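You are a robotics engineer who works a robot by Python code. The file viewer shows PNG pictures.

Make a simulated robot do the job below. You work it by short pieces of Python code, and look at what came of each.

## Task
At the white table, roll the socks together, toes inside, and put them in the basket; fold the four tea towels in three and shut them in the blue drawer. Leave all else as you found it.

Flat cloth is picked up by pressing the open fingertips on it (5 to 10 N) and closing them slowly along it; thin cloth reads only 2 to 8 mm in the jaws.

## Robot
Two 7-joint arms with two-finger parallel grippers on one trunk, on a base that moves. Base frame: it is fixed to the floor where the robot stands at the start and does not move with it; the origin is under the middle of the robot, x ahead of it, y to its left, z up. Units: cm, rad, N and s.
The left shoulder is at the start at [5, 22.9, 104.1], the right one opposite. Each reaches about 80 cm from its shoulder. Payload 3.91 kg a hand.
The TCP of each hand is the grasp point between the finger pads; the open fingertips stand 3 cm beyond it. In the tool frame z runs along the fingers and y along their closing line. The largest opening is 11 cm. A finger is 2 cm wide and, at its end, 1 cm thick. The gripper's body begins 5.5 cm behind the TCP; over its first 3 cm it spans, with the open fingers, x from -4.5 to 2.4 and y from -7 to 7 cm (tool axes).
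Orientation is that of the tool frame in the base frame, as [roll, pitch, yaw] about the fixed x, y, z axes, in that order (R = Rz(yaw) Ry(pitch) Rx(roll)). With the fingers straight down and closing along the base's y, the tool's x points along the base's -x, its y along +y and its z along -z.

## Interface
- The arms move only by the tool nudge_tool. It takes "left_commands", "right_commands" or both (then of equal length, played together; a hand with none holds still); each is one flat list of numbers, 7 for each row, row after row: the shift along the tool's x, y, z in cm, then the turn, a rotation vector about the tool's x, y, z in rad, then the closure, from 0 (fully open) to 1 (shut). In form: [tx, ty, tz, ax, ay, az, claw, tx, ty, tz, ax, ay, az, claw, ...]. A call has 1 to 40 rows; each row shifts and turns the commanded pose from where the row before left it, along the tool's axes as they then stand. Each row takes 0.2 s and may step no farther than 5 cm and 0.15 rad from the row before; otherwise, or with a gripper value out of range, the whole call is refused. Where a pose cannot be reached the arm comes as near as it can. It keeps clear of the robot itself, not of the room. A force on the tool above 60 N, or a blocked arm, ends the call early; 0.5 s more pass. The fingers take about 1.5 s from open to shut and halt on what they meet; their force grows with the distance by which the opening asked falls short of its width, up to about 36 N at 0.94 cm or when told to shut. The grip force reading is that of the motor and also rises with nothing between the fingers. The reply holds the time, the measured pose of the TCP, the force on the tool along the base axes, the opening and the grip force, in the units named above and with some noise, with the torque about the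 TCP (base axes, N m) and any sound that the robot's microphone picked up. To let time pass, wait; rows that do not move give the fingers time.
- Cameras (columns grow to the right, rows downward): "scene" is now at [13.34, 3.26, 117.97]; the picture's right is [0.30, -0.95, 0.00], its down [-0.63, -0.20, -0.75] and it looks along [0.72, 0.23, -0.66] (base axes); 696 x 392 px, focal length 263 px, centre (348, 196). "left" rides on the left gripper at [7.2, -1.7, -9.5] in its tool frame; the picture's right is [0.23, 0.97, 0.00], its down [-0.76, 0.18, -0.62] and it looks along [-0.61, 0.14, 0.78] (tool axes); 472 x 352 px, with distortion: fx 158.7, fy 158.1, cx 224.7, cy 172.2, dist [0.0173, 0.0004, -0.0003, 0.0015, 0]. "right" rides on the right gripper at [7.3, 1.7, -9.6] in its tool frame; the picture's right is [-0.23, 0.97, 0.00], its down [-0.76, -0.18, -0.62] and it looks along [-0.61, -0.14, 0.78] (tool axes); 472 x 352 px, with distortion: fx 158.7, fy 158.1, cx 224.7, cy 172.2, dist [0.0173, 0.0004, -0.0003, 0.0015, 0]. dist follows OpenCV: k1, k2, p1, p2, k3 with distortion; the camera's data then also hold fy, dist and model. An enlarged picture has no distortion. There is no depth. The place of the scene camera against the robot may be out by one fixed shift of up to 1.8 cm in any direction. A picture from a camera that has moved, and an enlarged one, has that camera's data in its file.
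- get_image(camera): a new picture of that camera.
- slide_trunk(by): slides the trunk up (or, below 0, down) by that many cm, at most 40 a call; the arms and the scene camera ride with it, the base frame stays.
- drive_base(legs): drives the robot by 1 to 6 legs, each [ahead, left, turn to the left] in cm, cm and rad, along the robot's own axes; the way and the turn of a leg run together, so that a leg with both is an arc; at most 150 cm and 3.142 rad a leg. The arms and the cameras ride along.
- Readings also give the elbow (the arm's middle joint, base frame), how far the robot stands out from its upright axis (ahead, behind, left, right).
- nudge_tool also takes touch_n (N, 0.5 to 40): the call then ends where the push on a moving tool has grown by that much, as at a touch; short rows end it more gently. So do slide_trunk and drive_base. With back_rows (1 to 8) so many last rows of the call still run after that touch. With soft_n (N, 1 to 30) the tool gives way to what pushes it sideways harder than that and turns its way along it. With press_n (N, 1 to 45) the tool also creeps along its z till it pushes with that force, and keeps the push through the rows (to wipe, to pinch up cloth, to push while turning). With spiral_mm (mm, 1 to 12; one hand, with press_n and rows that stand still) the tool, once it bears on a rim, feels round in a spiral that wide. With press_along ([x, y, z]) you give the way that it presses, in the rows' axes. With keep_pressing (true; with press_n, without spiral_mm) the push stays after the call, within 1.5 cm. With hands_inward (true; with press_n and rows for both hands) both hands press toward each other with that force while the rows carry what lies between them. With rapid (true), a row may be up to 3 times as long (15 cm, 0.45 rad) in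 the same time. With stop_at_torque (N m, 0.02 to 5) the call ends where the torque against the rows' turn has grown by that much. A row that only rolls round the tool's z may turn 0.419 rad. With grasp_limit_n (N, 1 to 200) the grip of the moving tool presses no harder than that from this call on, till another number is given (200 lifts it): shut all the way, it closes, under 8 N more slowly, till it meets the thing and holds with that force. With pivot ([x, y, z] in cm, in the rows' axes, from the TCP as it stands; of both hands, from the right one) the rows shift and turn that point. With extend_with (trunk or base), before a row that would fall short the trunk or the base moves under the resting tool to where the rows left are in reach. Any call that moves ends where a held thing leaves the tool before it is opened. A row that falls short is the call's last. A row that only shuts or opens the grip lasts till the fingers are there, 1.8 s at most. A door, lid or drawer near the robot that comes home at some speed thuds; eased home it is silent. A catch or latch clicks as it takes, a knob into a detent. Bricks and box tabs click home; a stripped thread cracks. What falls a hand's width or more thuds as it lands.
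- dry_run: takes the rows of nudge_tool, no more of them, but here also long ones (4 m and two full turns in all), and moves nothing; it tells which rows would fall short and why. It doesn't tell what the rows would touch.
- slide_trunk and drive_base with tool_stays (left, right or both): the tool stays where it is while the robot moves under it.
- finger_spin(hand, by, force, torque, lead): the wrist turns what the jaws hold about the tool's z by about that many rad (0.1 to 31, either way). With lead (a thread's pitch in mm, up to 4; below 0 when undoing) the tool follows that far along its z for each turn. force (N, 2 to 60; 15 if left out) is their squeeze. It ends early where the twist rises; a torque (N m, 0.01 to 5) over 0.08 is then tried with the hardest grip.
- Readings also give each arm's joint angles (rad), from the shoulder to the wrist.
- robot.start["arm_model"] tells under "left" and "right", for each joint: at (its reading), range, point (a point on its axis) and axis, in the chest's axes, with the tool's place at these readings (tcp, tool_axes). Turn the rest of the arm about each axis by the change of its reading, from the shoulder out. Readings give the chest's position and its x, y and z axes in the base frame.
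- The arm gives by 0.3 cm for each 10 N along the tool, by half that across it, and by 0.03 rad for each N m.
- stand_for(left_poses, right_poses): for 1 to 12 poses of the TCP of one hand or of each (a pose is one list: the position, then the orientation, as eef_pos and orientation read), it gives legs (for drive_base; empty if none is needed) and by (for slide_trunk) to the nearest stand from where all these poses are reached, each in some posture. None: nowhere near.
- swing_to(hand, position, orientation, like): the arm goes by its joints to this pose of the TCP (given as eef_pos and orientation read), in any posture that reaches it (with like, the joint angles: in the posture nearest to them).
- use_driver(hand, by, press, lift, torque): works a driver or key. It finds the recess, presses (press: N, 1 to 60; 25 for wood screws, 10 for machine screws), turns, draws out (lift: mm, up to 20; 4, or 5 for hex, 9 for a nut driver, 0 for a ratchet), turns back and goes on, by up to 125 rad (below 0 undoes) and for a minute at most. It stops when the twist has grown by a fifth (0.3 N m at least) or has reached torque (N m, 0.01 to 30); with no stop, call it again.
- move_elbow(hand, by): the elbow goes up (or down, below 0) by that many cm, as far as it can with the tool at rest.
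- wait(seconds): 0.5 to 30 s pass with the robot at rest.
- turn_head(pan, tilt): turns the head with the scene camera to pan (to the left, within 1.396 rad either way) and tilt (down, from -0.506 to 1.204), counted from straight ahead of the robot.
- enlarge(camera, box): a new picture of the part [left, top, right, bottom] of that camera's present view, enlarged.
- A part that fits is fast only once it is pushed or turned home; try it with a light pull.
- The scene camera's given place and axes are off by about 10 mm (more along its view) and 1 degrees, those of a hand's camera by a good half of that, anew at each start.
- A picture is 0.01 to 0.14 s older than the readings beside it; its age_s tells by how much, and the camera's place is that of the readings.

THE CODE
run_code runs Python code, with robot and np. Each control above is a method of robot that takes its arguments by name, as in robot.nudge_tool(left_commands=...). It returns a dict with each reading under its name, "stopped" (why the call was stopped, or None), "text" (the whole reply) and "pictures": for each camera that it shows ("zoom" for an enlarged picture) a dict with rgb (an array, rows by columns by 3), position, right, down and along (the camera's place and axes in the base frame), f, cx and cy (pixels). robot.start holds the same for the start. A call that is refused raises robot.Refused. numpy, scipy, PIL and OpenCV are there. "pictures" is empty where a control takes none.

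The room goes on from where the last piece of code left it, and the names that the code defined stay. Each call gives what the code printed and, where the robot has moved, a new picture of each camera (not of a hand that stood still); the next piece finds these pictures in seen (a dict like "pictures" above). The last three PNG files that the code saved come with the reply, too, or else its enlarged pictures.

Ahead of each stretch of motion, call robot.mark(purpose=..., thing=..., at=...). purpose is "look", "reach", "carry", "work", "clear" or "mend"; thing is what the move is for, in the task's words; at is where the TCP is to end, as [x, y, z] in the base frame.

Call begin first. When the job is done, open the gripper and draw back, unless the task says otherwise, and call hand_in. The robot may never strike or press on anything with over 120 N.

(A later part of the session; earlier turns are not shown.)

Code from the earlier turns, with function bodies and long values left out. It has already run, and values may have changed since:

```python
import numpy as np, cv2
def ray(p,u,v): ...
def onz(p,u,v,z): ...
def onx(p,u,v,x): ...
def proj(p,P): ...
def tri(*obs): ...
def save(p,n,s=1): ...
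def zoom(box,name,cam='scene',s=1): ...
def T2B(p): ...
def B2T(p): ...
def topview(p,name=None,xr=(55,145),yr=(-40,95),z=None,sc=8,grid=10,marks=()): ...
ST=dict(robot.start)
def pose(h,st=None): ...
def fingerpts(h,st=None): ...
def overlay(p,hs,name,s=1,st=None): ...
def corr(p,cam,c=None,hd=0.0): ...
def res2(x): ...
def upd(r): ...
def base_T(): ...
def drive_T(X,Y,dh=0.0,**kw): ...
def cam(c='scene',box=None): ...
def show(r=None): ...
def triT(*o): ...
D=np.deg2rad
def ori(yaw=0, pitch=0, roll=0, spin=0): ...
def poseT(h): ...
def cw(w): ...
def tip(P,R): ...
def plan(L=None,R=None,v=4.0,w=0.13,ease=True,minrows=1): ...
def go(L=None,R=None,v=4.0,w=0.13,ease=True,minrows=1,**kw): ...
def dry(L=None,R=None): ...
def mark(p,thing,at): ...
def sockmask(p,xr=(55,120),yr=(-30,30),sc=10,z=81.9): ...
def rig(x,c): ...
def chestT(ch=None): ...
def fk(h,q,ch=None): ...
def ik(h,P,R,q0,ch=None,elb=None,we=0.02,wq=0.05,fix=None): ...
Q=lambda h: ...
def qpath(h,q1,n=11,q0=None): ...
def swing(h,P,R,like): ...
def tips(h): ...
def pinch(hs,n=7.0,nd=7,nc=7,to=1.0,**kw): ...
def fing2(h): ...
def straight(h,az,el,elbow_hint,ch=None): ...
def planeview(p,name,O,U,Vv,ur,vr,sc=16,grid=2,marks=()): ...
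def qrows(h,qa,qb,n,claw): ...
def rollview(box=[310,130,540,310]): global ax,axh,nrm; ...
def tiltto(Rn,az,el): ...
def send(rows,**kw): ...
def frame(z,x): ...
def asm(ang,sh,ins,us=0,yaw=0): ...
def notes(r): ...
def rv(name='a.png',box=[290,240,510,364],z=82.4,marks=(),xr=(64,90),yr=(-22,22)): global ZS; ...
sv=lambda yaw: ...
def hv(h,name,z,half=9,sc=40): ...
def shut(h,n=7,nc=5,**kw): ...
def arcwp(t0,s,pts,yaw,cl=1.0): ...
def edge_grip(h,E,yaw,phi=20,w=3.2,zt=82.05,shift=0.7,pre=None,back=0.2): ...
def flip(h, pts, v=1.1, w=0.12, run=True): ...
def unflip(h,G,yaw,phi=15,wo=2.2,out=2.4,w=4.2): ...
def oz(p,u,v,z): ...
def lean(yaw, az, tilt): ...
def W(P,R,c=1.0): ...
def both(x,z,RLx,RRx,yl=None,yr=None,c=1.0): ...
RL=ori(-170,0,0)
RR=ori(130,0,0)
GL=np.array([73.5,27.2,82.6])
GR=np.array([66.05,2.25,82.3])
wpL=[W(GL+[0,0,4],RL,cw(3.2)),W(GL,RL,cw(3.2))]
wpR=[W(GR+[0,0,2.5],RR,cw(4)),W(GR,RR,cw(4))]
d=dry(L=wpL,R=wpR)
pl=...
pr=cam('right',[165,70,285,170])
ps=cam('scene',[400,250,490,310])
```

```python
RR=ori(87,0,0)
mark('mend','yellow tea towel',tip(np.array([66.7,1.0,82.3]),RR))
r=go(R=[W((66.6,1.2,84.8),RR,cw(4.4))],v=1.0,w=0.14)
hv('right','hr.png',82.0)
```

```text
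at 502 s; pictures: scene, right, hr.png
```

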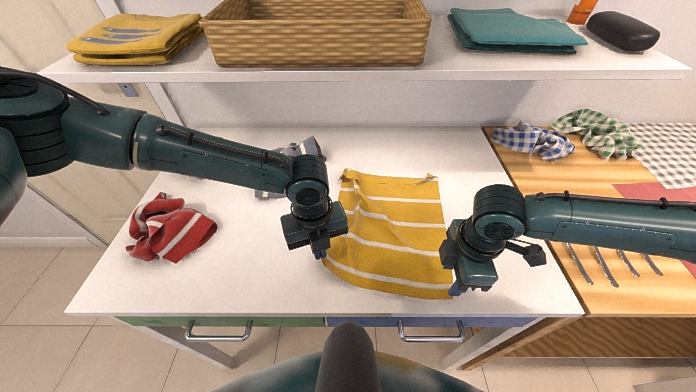

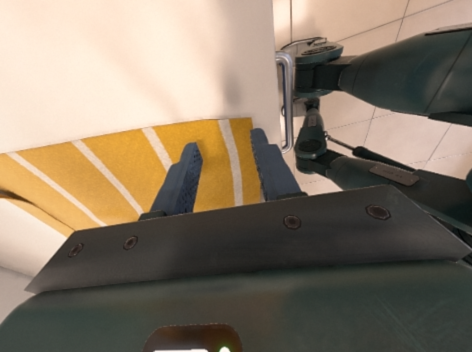

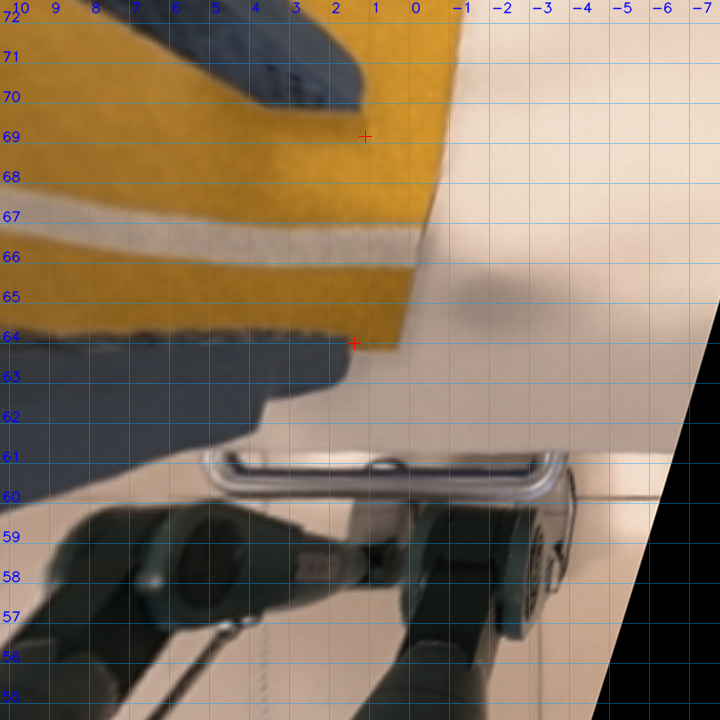

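```python
RR=ori(80,0,0); GR=np.array([66.7,0.4,82.3])
r=go(R=[W(GR+[0,0,1],RR,cw(4.4)),W(GR,RR,cw(4.4))],v=1.0,w=0.14)
r=pinch(['right'],n=8,nd=2,nc=8)
pr=cam('right',[165,70,285,170]); save(pr,'r.png',2)
```

```text
down right [66.73  0.33 82.09] [-0.47 -0.71  6.3 ]
  >> stopped in row 7 (right hand): the held thing left the tool; the commanded pose is now the measured one
STOPPED stopped in row 7 (right hand): the held thing left the tool; the commanded pose is now the measured one
shut right [66.76  0.4  82.15] [0.05 0.19 2.1 ] 0.53 0.0
at 511 s; pictures: scene, right, r.png
```

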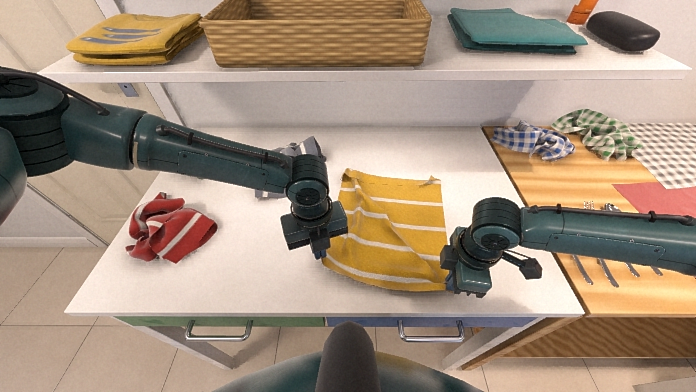

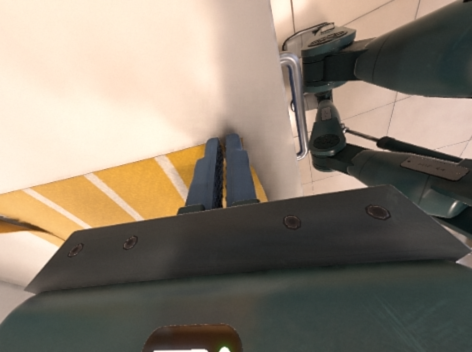

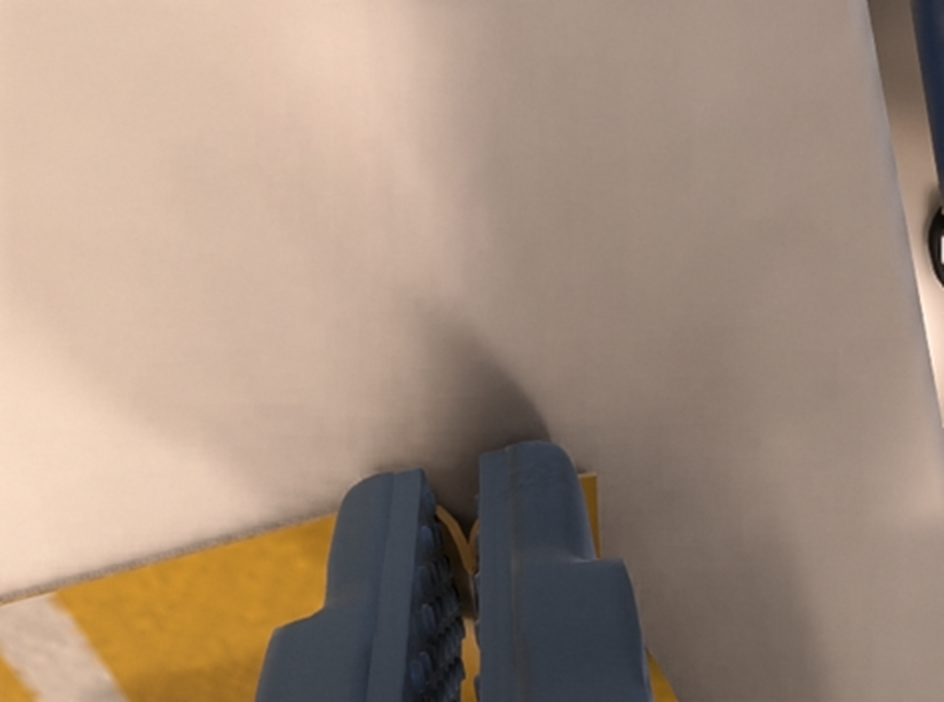

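```python
r=shut('right',n=7,nc=3)
print(ST['right_width'],ST['right_grasp_force'],tips('right'))
pr=cam('right',[165,70,285,170]); save(pr,'r.png',2)
```

```text
shut right [66.78  0.41 82.11] [-0.23 -0.56  6.7 ] 0.22 36.2
0.22 36.2 [66.78  0.41 82.11]
at 513 s; pictures: scene, right, r.png
```

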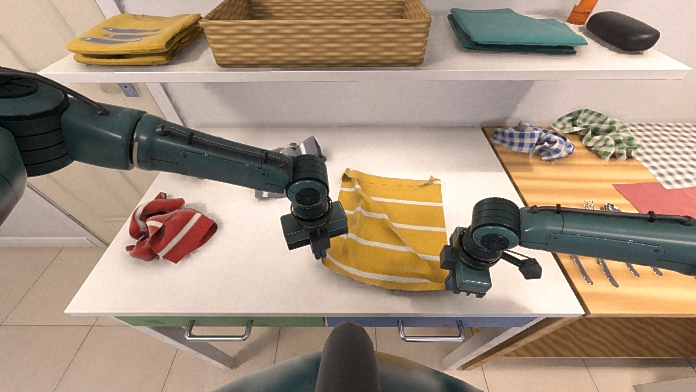

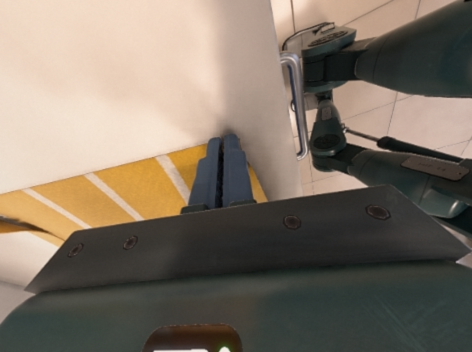

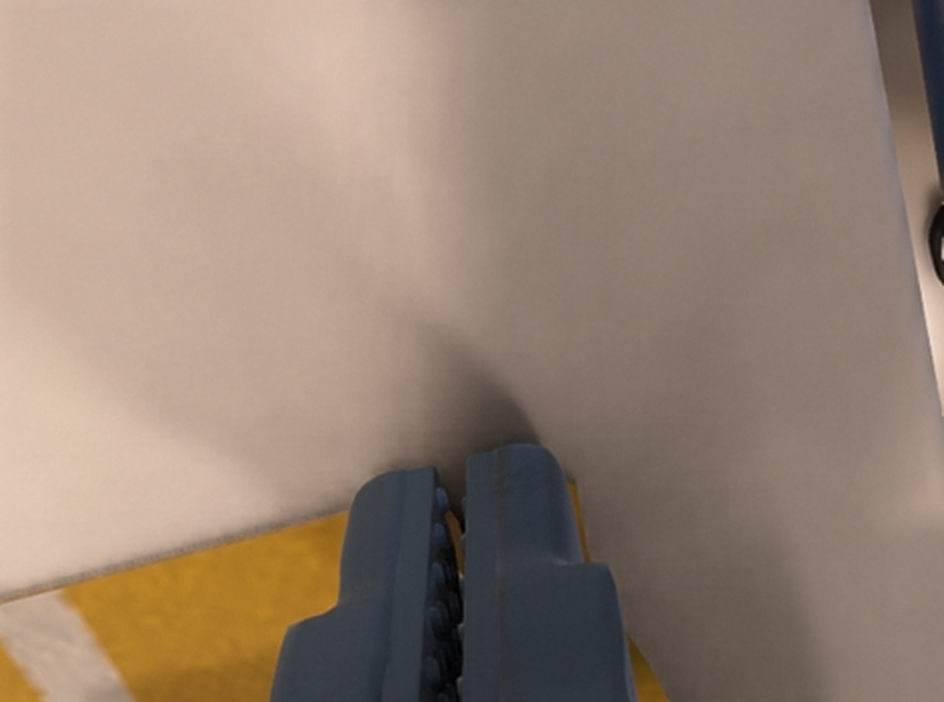

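```python
RLh=lean(-90,-70,30); RRh=lean(90,50,20)
wpL=[W((71,30,91),lean(-140,-70,8)),W((69,33,104),lean(-105,-70,22)),W((67,35.7,121),RLh)]
wpR=[W((67,2,88),lean(83,50,5)),W((67,4.7,101),lean(88,50,14)),W((67,7.5,118),RRh)]
d=dry(L=wpL,R=wpR)
if 'every row' in d['text']:
    mark('work','yellow tea towel',wpL[-1][0])
    r=go(L=wpL,R=wpR,v=2.2,w=0.12); show(r)
    ps=cam('scene',[150,0,560,330]); save(ps,'s.png',2)
    pr=cam('right'); save(pr,'r.png',2)
```

```text
every row is in reach
left T [ 66.54  37.05 123.64] z [ 0.17 -0.47 -0.87] x [ 0.04  0.88 -0.47] w 0.19 g 36.3 F [ 0.01 -0.41 -1.7 ] 
   q [ 2.2   1.1  -1.59  2.15  2.17 -1.33 -0.43] elb [ 49.81  71.24 130.71]
right T [ 66.28   6.71 120.63] z [ 0.22  0.27 -0.94] x [ 0.03 -0.96 -0.27] w 0.22 g 35.8 F [-0.47  0.62  0.5 ] 
   q [ 1.79  0.94 -1.15  2.22  1.9  -1.64 -0.21] elb [ 55.93 -25.19 126.49]
t 517.2 base (array([31.91, 21.67]), -0.0036304487628461557) chest 121.33
at 518 s; pictures: scene, right, left, s.png, r.png
```

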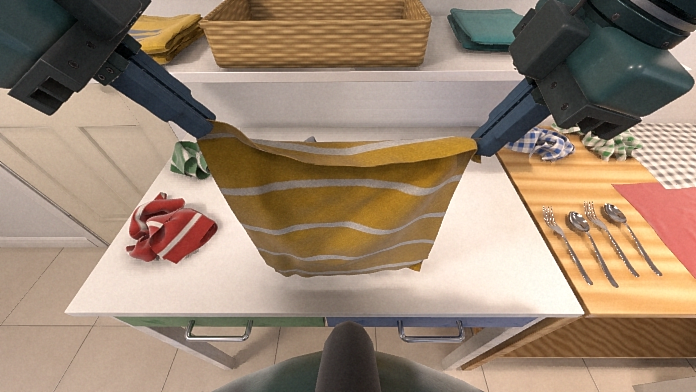

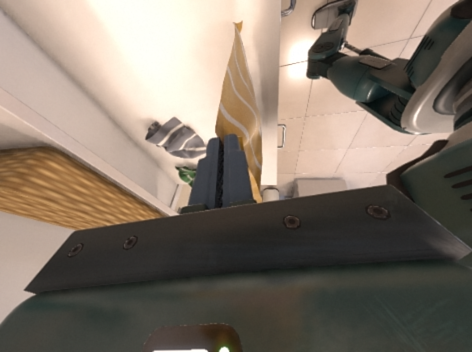

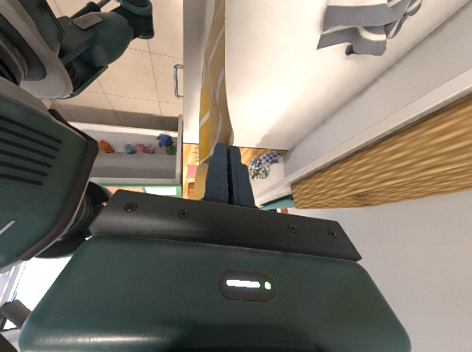

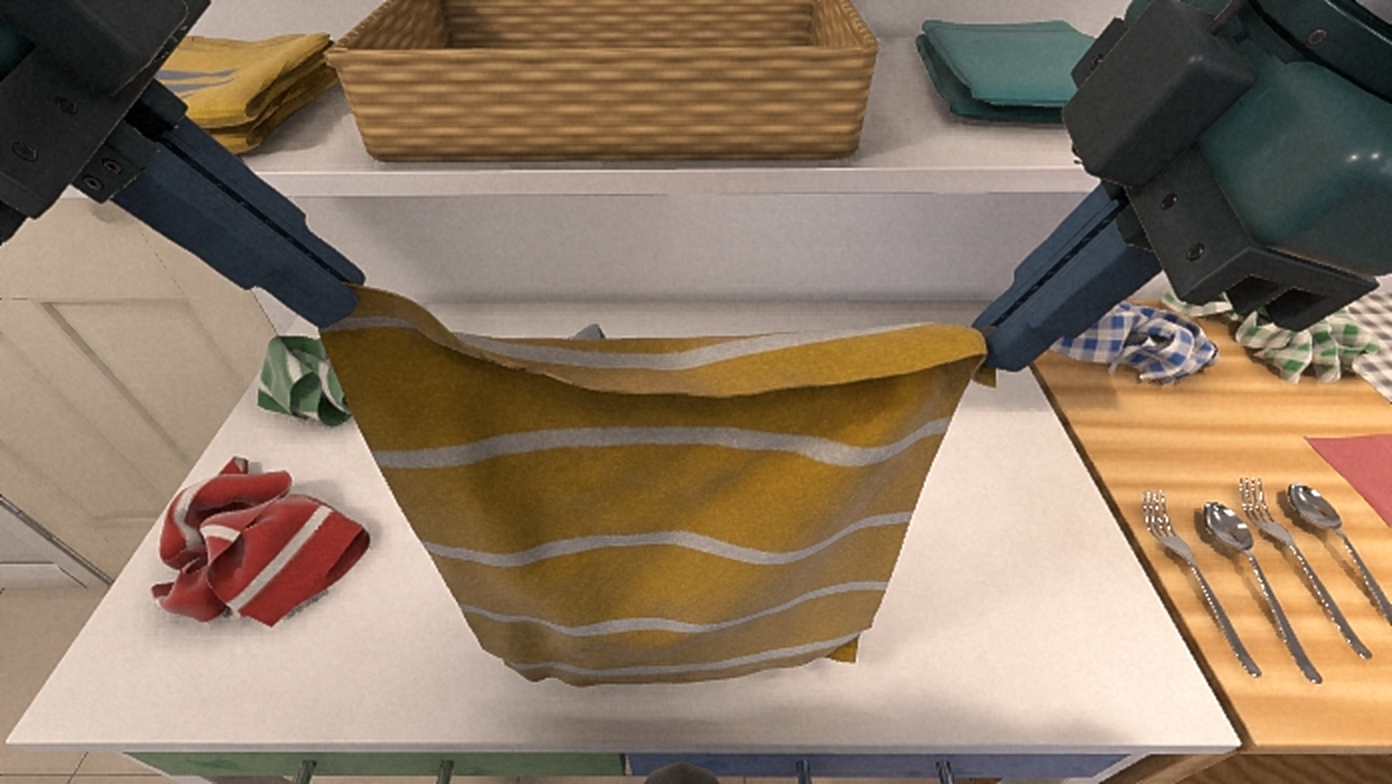

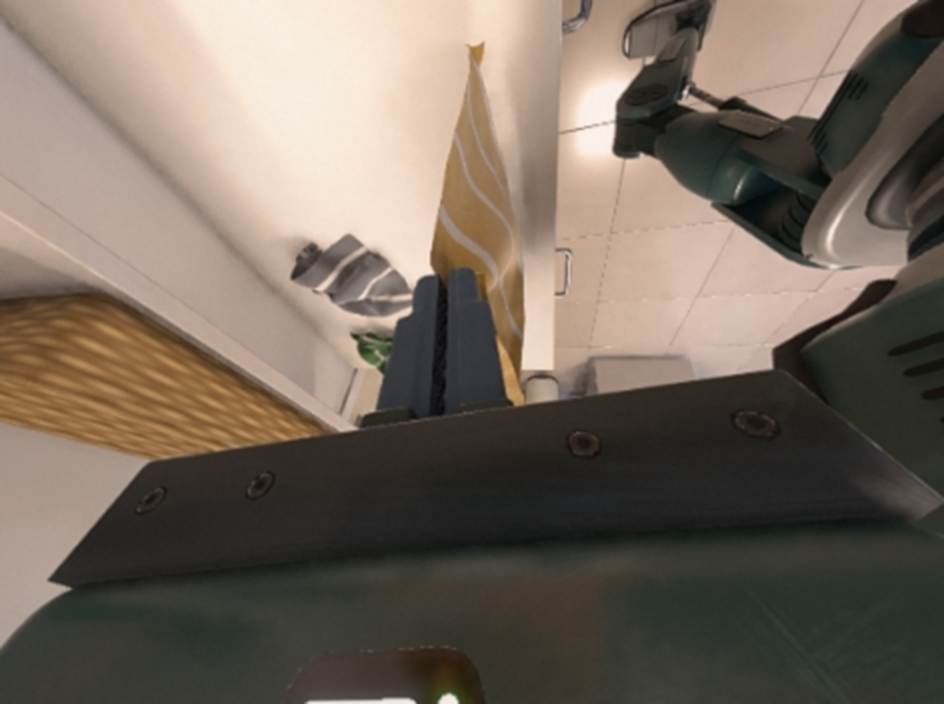

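```python
mark('work','yellow tea towel',[89,25,95])
r=drive_T(24.0,10.2); print(r['stopped'],base_T(),tips('left'),tips('right'))
YL,YR=25.0,-4.6
def pair(x,z,azl,tll,azr,tlr,yl=-90,yr=90,dz=-3.0,dx=0.0,c=1.0):
    return W((x,YL,z),lean(yl,azl,tll),c),W((x+dx,YR,z+dz),lean(yr,azr,tlr),c)
seq=[pair(58.5,116.5,-70,30,50,20),pair(62,113.5,-70,30,50,20),pair(76,103,-60,30,40,20),pair(88,94.5,-45,34,20,28,dz=-2,dx=-2)]
wpL=[a for a,b in seq]; wpR=[b for a,b in seq]
d=dry(L=wpL,R=wpR)
if 'every row' in d['text']:
    r=go(L=wpL,R=wpR,v=1.5,w=0.1); show(r)
    ps=cam('scene',[230,130,480,320]); save(ps,'s.png',2)
    topview(ps,'t.png',xr=(54,94),yr=(-12,32),z=82.0,sc=20,grid=2)
```

```text
None (array([23.93, 10.02]), -0.000630448762846153) [ 59.23  24.18 120.97] [ 59.25  -4.   117.75]
every row is in reach
left T [86.76 26.16 97.04] z [ 0.39 -0.4  -0.83] x [ 0.09  0.91 -0.4 ] w 0.19 g 35.4 F [ 0.05 -0.22 -2.1 ] 
   q [ 1.54  0.64 -1.81  1.29  1.74 -0.73 -0.98] elb [ 54.99  49.79 120.19]
right T [84.56 -5.12 95.18] z [ 0.44  0.17 -0.88] x [ 0.04 -0.99 -0.17] w 0.22 g 36.0 F [-0.13  0.75  1.  ] 
   q [ 1.32  0.61 -1.49  1.45  1.12 -1.05 -0.65] elb [ 54.69 -29.12 114.9 ]
t 525.8 base (array([23.9 ,  9.97]), -0.000630448762846153) chest 121.33
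at 526 s; pictures: scene, right, left, s.png, t.png
```

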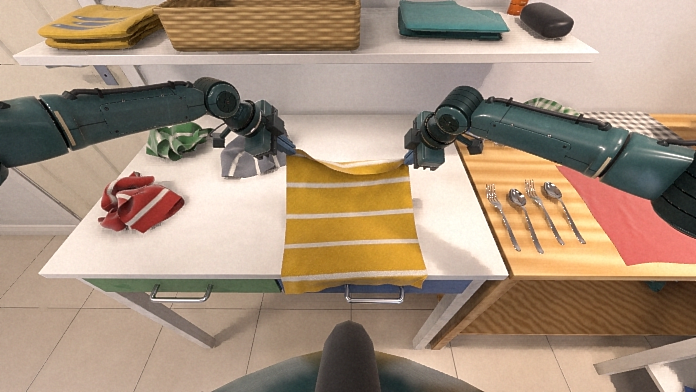

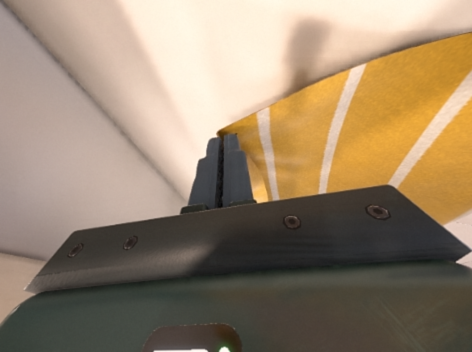

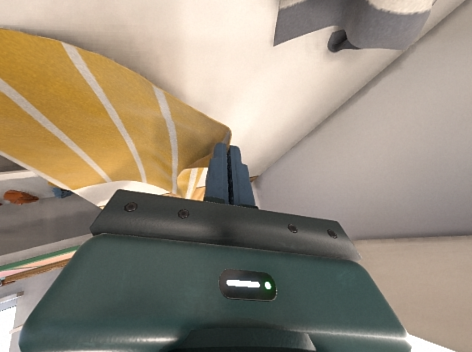

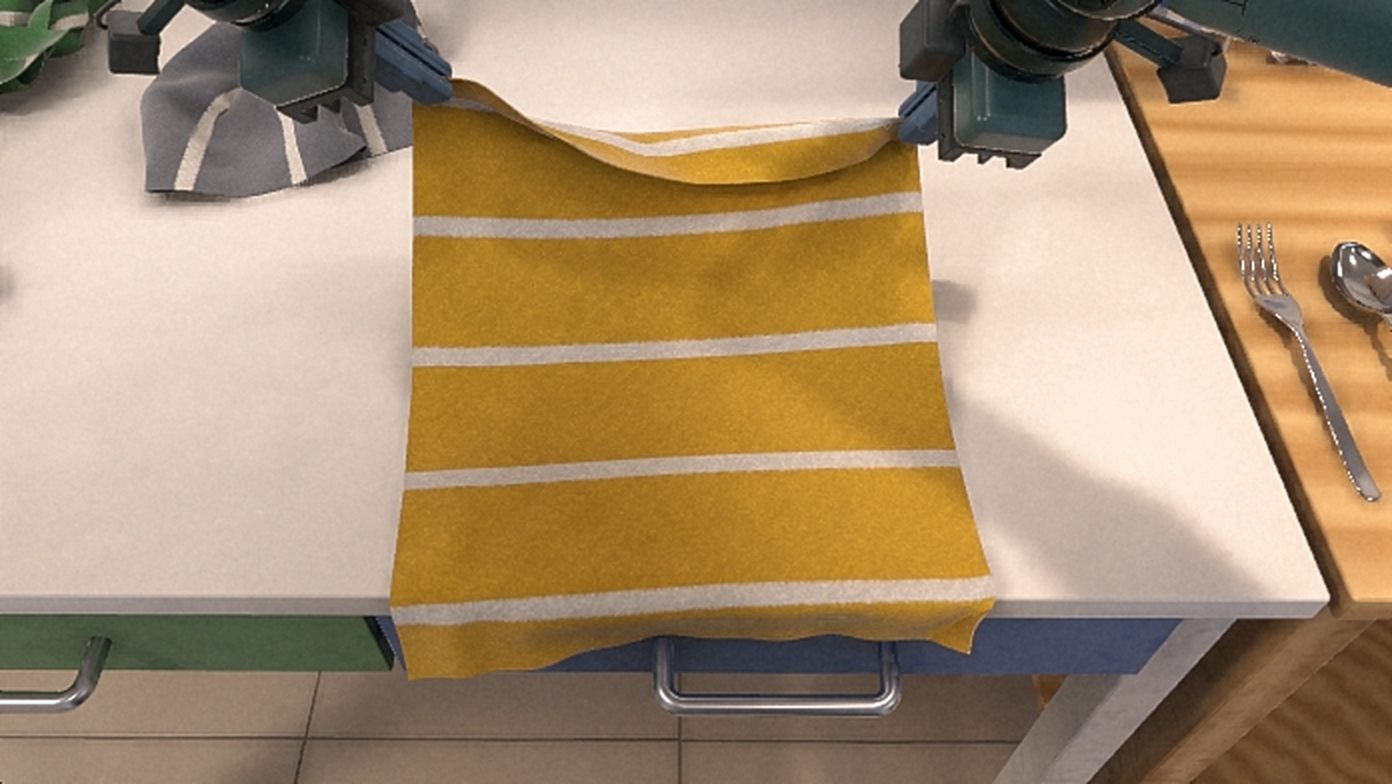

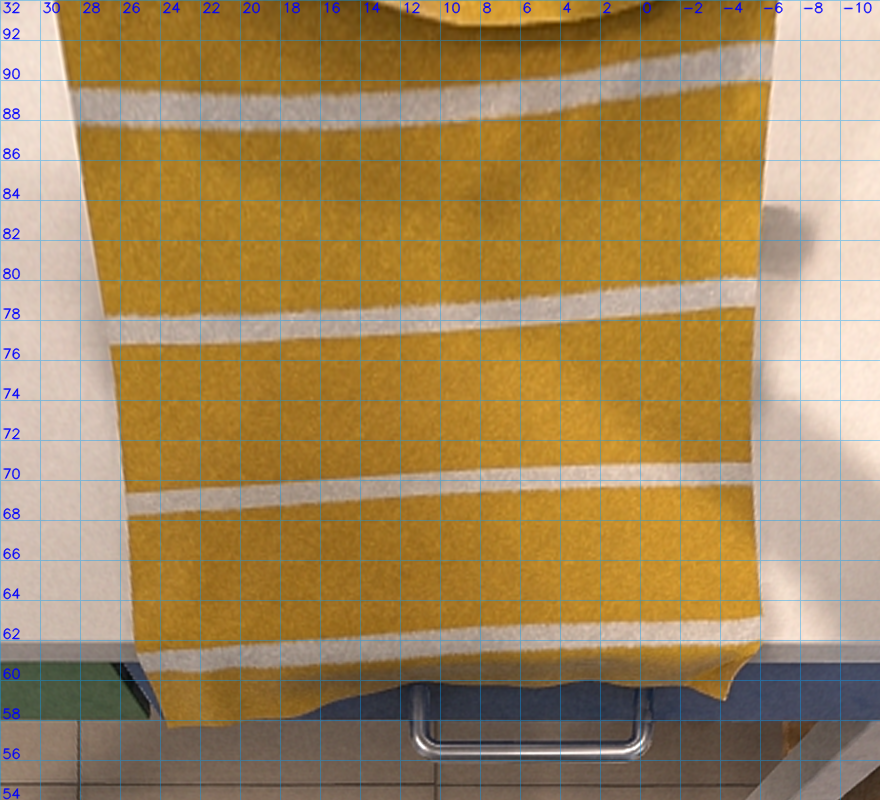

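```python
wpL=[W((93.0,25.2,94.0),lean(-90,-35,38))]; wpR=[W((89.5,-5.2,92.0),lean(90,15,35))]
d=dry(L=wpL,R=wpR)
if 'every row' in d['text']:
    mark('work','yellow tea towel',wpL[-1][0])
    r=go(L=wpL,R=wpR,v=1.0,w=0.1); show(r)
    ps=cam('scene',[230,130,480,320]); save(ps,'s.png',2)
    topview(ps,'t.png',xr=(54,94),yr=(-12,32),z=82.0,sc=20,grid=2)
```

```text
every row is in reach
left T [91.46 26.21 96.3 ] z [ 0.51 -0.35 -0.79] x [ 0.09  0.93 -0.35] w 0.19 g 36.4 F [-0.07 -0.29 -2.3 ] 
   q [ 1.51  0.53 -1.83  1.12  1.68 -0.63 -1.  ] elb [ 56.57  46.96 119.5 ]
right T [87.89 -5.69 94.43] z [ 0.55  0.15 -0.82] x [ 0.05 -0.99 -0.14] w 0.24 g 36.4 F [-0.3   0.48  1.2 ] 
   q [ 1.29  0.58 -1.5   1.36  0.99 -0.94 -0.64] elb [ 55.05 -28.07 114.32]
t 528.6 base (array([23.9 ,  9.97]), -0.000630448762846153) chest 121.56
at 529 s; pictures: scene, right, left, s.png, t.png
```

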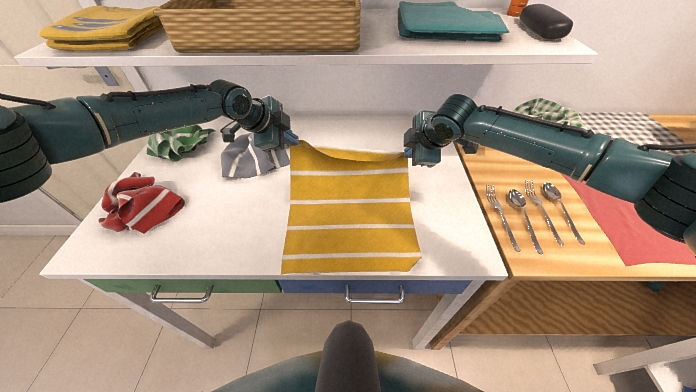

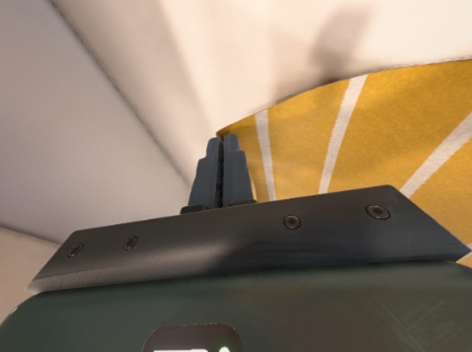

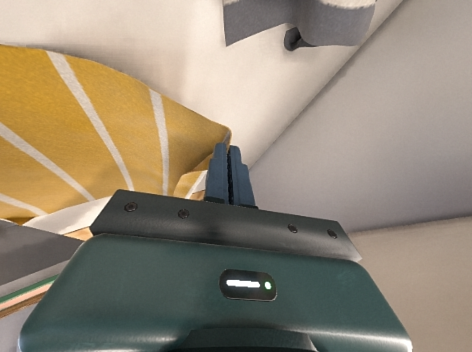

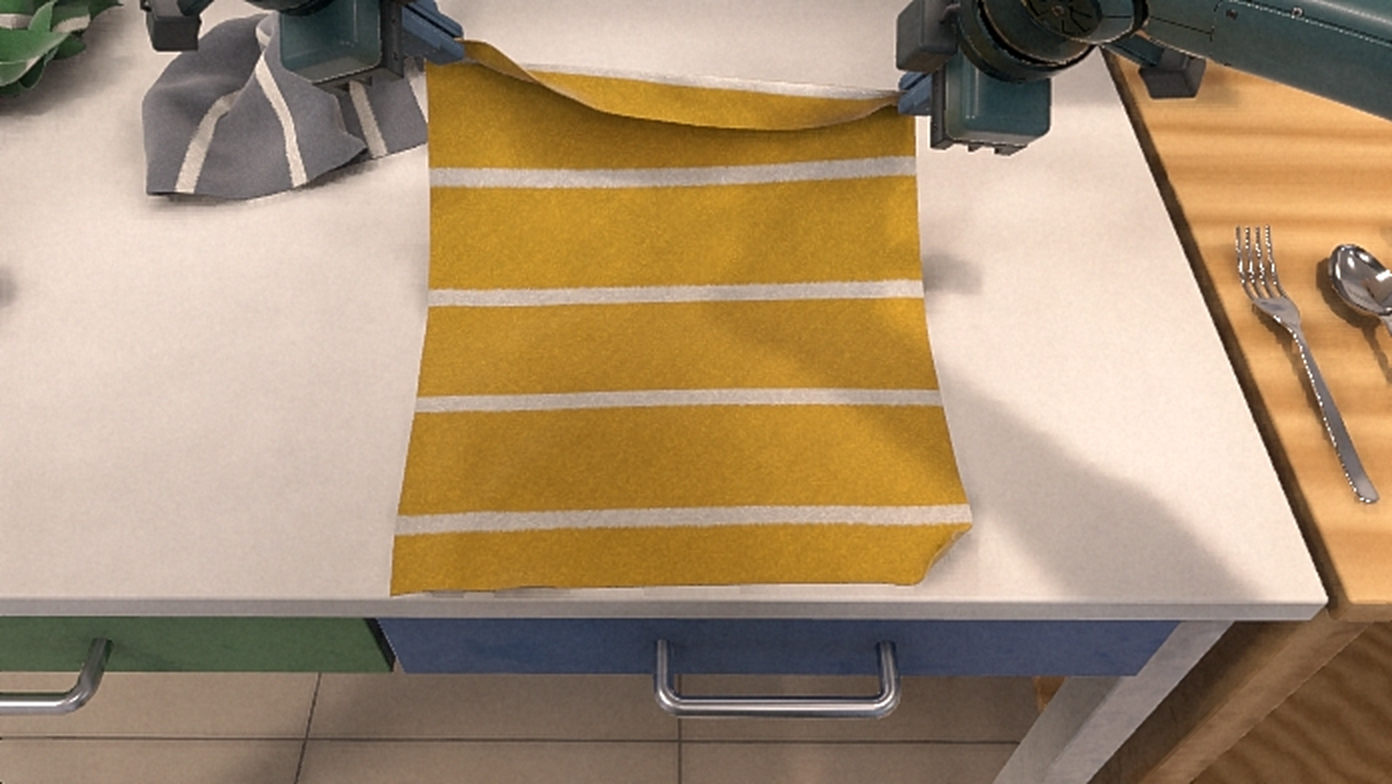

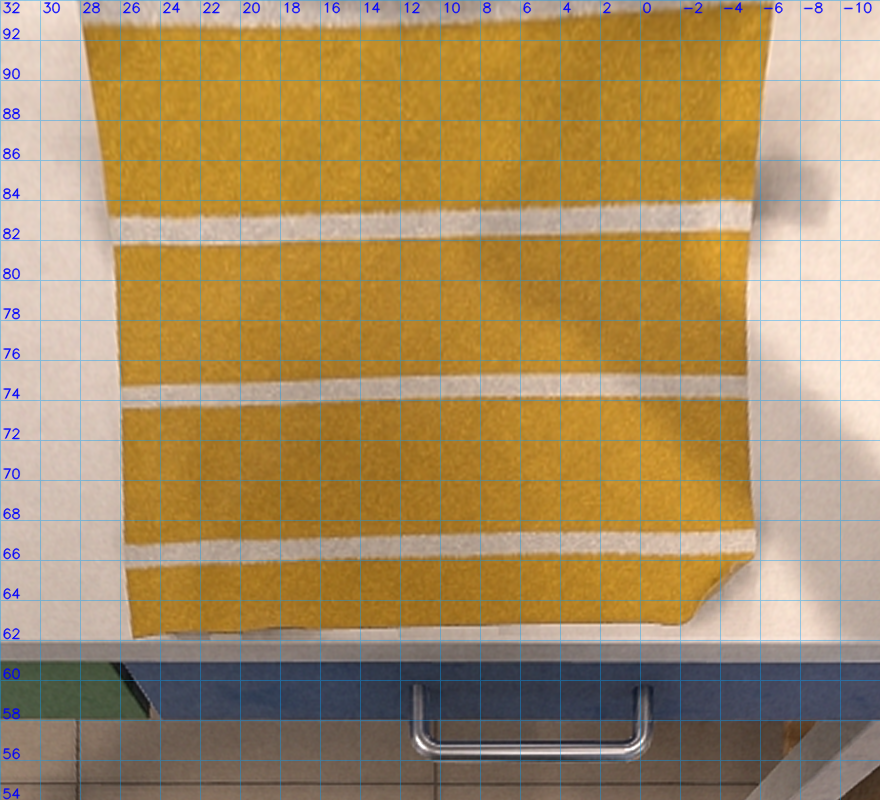

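```python
RLe=lean(-130,-45,18); RRe=ori(90,0,0)
wpL=[W((87,25.1,93.0),lean(-100,-35,32)),W((81,24.9,89.8),lean(-115,-40,25)),W((77.4,24.8,86),RLe),W((77.3,24.7,83.1),RLe)]
wpR=[W((86.3,-5.3,90.5),lean(90,15,24)),W((82.8,-5.4,87.8),lean(90,15,10)),W((81.1,-5.4,85),RRe),W((81.1,-5.3,82.7),RRe)]
d=dry(L=wpL,R=wpR)
if 'every row' in d['text']:
    mark('work','yellow tea towel',wpL[-1][0])
    r=go(L=wpL,R=wpR,v=1.1,w=0.09); show(r)
    ps=cam('scene',[230,130,480,320]); save(ps,'s.png',2)
    topview(ps,'t.png',xr=(54,94),yr=(-12,32),z=82.3,sc=20,grid=2)
    pr=cam('right'); save(pr,'r.png',2)
```

```text
every row is in reach
left T [76.73 25.46 86.04] z [ 0.21 -0.22 -0.95] x [ 0.65  0.76 -0.03] w 0.19 g 36.6 F [-0.07 -0.29 -1.1 ] 
   q [ 1.52  0.61 -2.05  1.51  1.5  -0.75 -1.32] elb [ 55.26  49.22 118.91]
right T [81.04 -5.31 85.73] z [-0.  0. -1.] x [ 0. -1. -0.] w 0.22 g 36.1 F [0.36 0.22 1.2 ] 
   q [ 1.26  0.37 -1.55  1.02  1.37 -1.34 -0.89] elb [ 57.16 -22.1  112.08]
t 533.3 base (array([23.9 ,  9.97]), -0.000630448762846153) chest 121.2
at 533 s; pictures: scene, right, left, s.png, t.png, r.png
```

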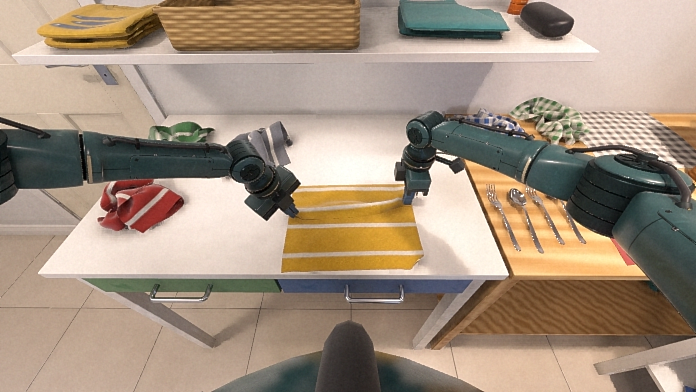

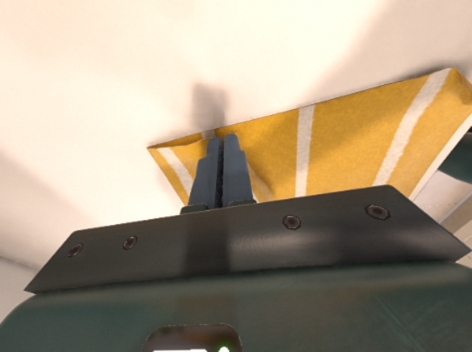

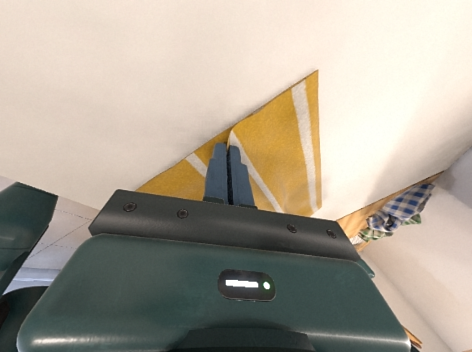

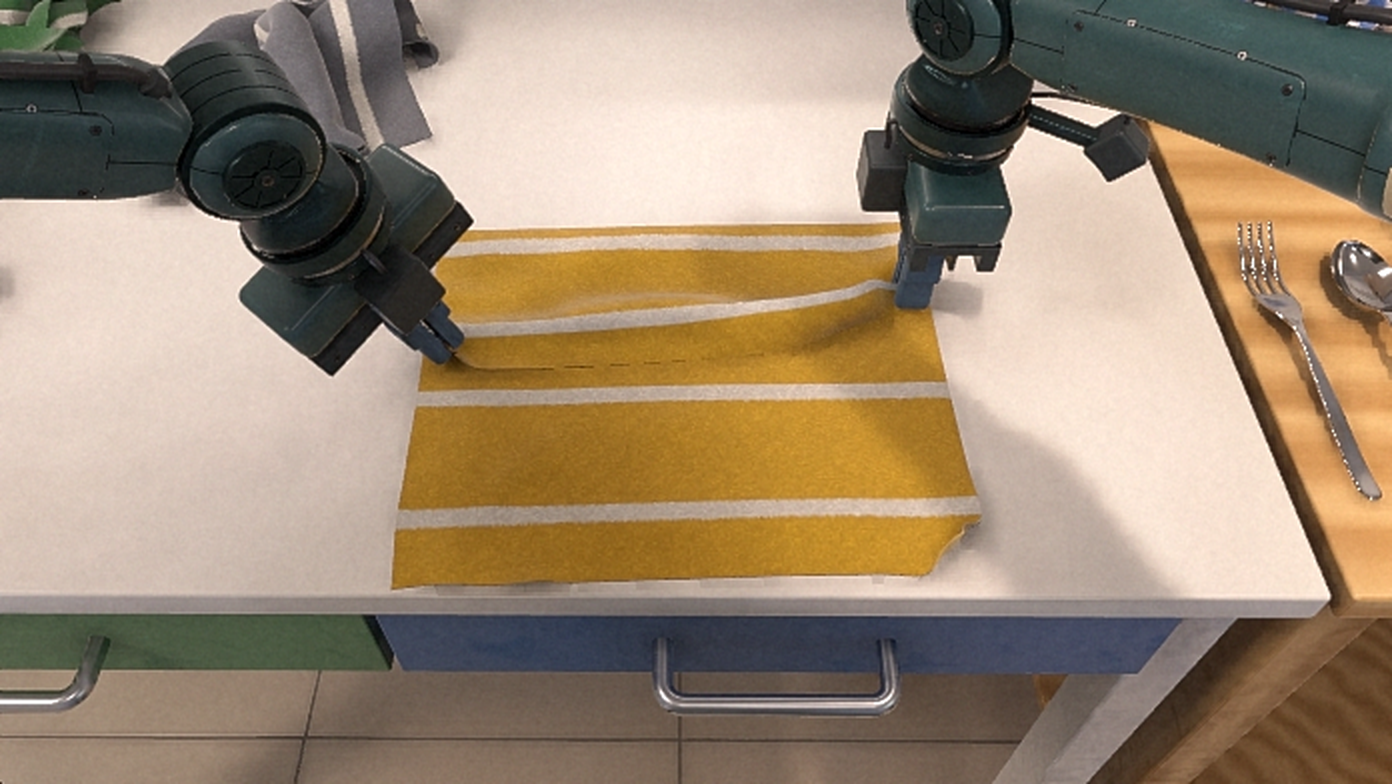

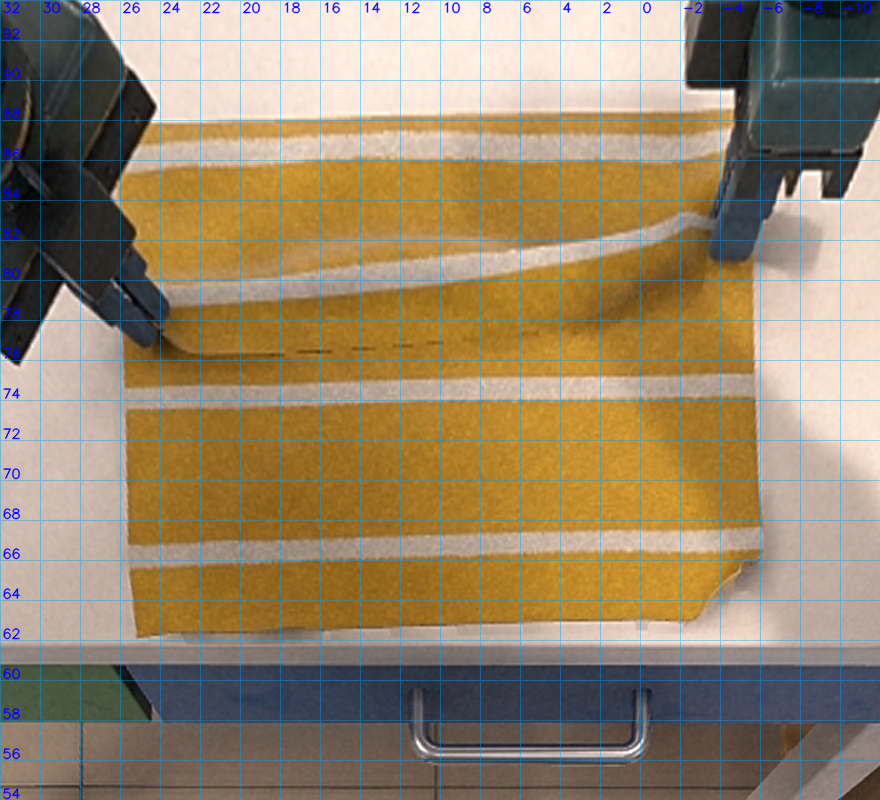

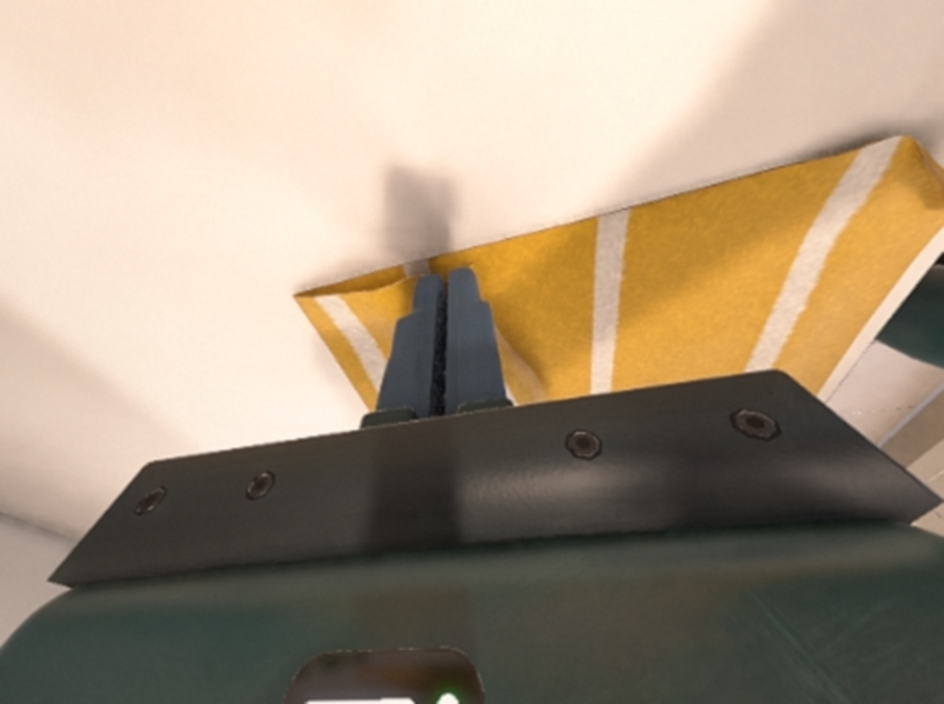

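```python
mark('work','yellow tea towel',tip(np.array([80.5,-6.0,82.4]),RRe))
r=go(L=[W((76.7,24.9,82.9),RLe)],R=[W((80.5,-6.0,82.35),RRe)],v=0.6)
print(ST['right_ft_force'],tips('right'))
mark('clear','yellow tea towel',tip(np.array([78.2,-6.0,86]),RRe))
r=go(R=[W((78.25,-6.0,82.3),RRe,cw(4.6))],minrows=6,ease=False,press_n=3.0); print(r['stopped'],tips('right'),ST['right_width'])
pr=cam('right'); save(pr,'r.png',2)
r=go(L=[W((76.7,24.9,82.9),RLe,cw(2.0))],minrows=2,ease=False)
r=go(L=[W((76.2,25.4,86.5),RLe,cw(2.5))],R=[W((78.25,-6.0,86),RRe,cw(4.6))],v=1.2)
ps=cam('scene',[230,130,480,320]); save(ps,'s.png',2)
pr=cam('right'); save(pr,'r1.png',2)
```

```text
[-0.3, 1.5, 2.0] [80.54 -5.93 82.41]
None [78.28 -6.01 82.23] 4.63
at 538 s; pictures: scene, right, left, r.png, s.png, r1.png
```

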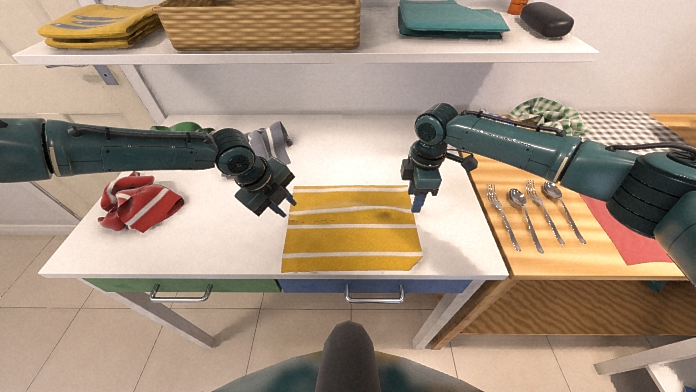

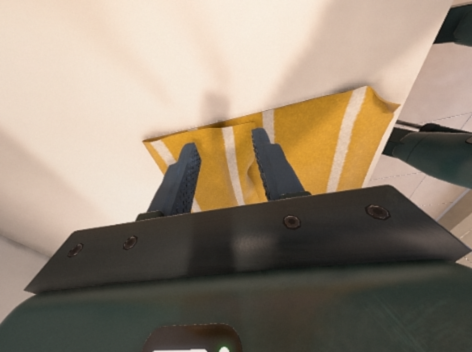

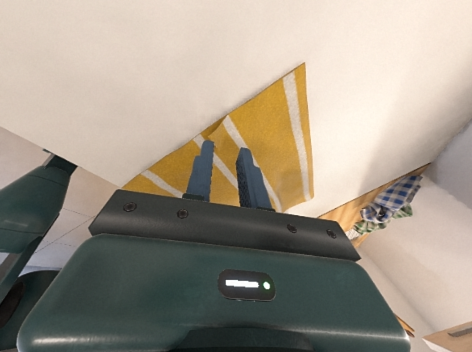

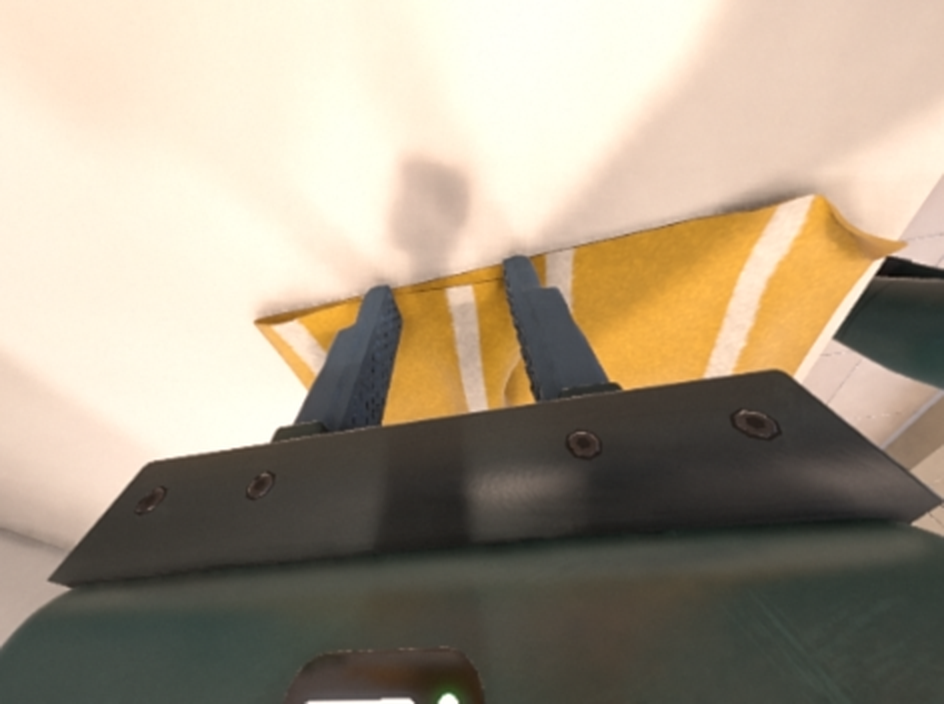

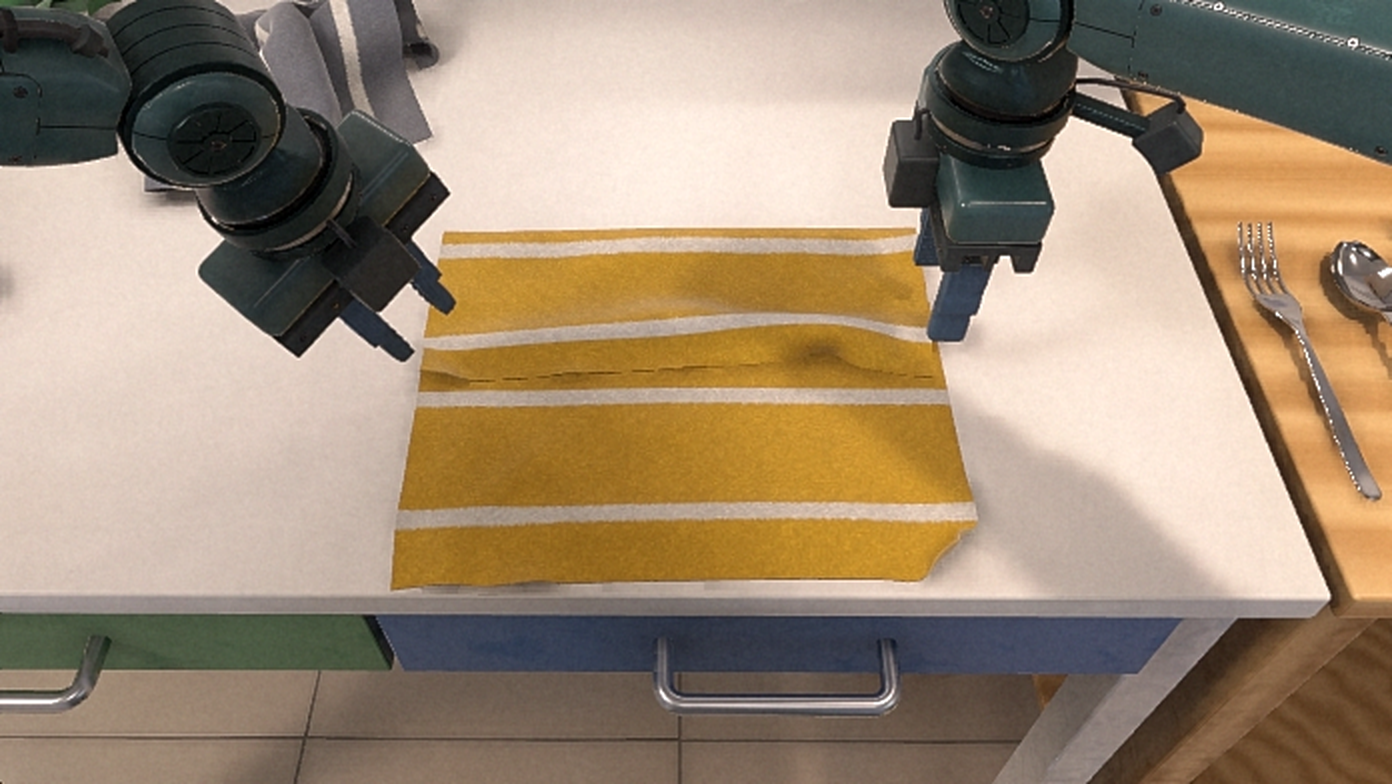

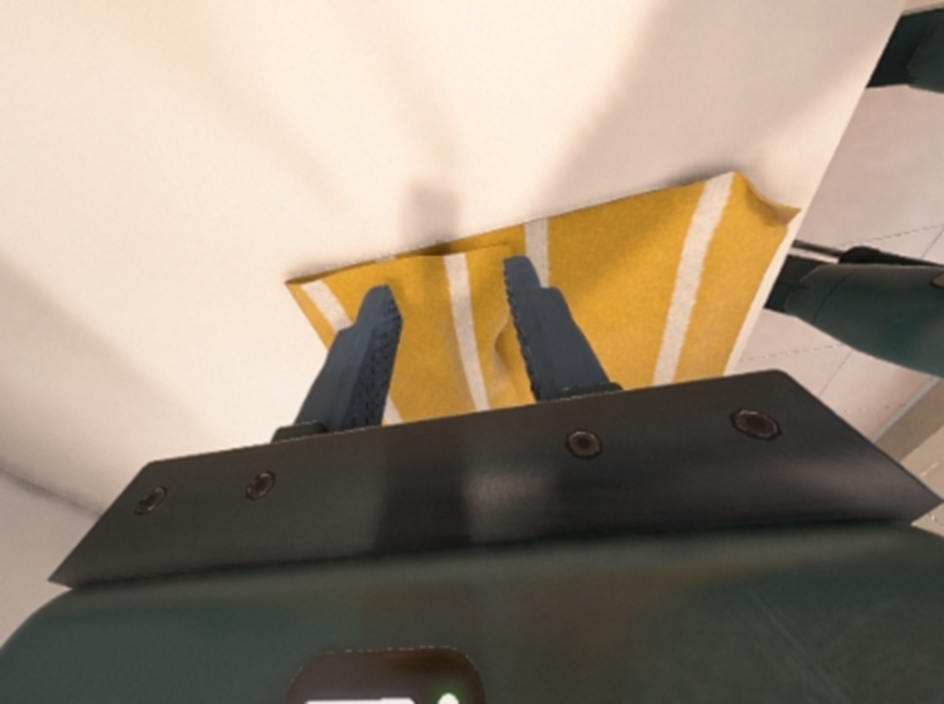

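```python
def edgeW(h,Fx,Y,Fz,th,w,c=None):
    R=lean(-90 if h=='left' else 90,0,th); n=np.array([np.cos(D(th)),0,np.sin(D(th))])
    return W(np.array([Fx,Y,Fz])-n*w/2,R,cw(w) if c is None else c)
wpL=[W((68,25,88),lean(-105,-20,26),cw(6)),edgeW('left',66.2,24.8,85.5,35,7.3)]
wpR=[W((68,-4.5,88),lean(90,0,20),cw(6)),edgeW('right',66.0,-3.4,85.5,35,7.3)]
d=dry(L=wpL+[edgeW('left',66.2,24.8,82.2,35,7.3),edgeW('left',62.3,24.8,82.2,48,4.5)],R=wpR+[edgeW('right',66.0,-3.4,82.2,35,7.3),edgeW('right',62.0,-3.4,82.2,48,4.5)])
print(ST['stands out'])
```

```text
every row is in reach
[60.0, 30.0, 48.0, 42.0]
at 538 s; pictures: scene
```

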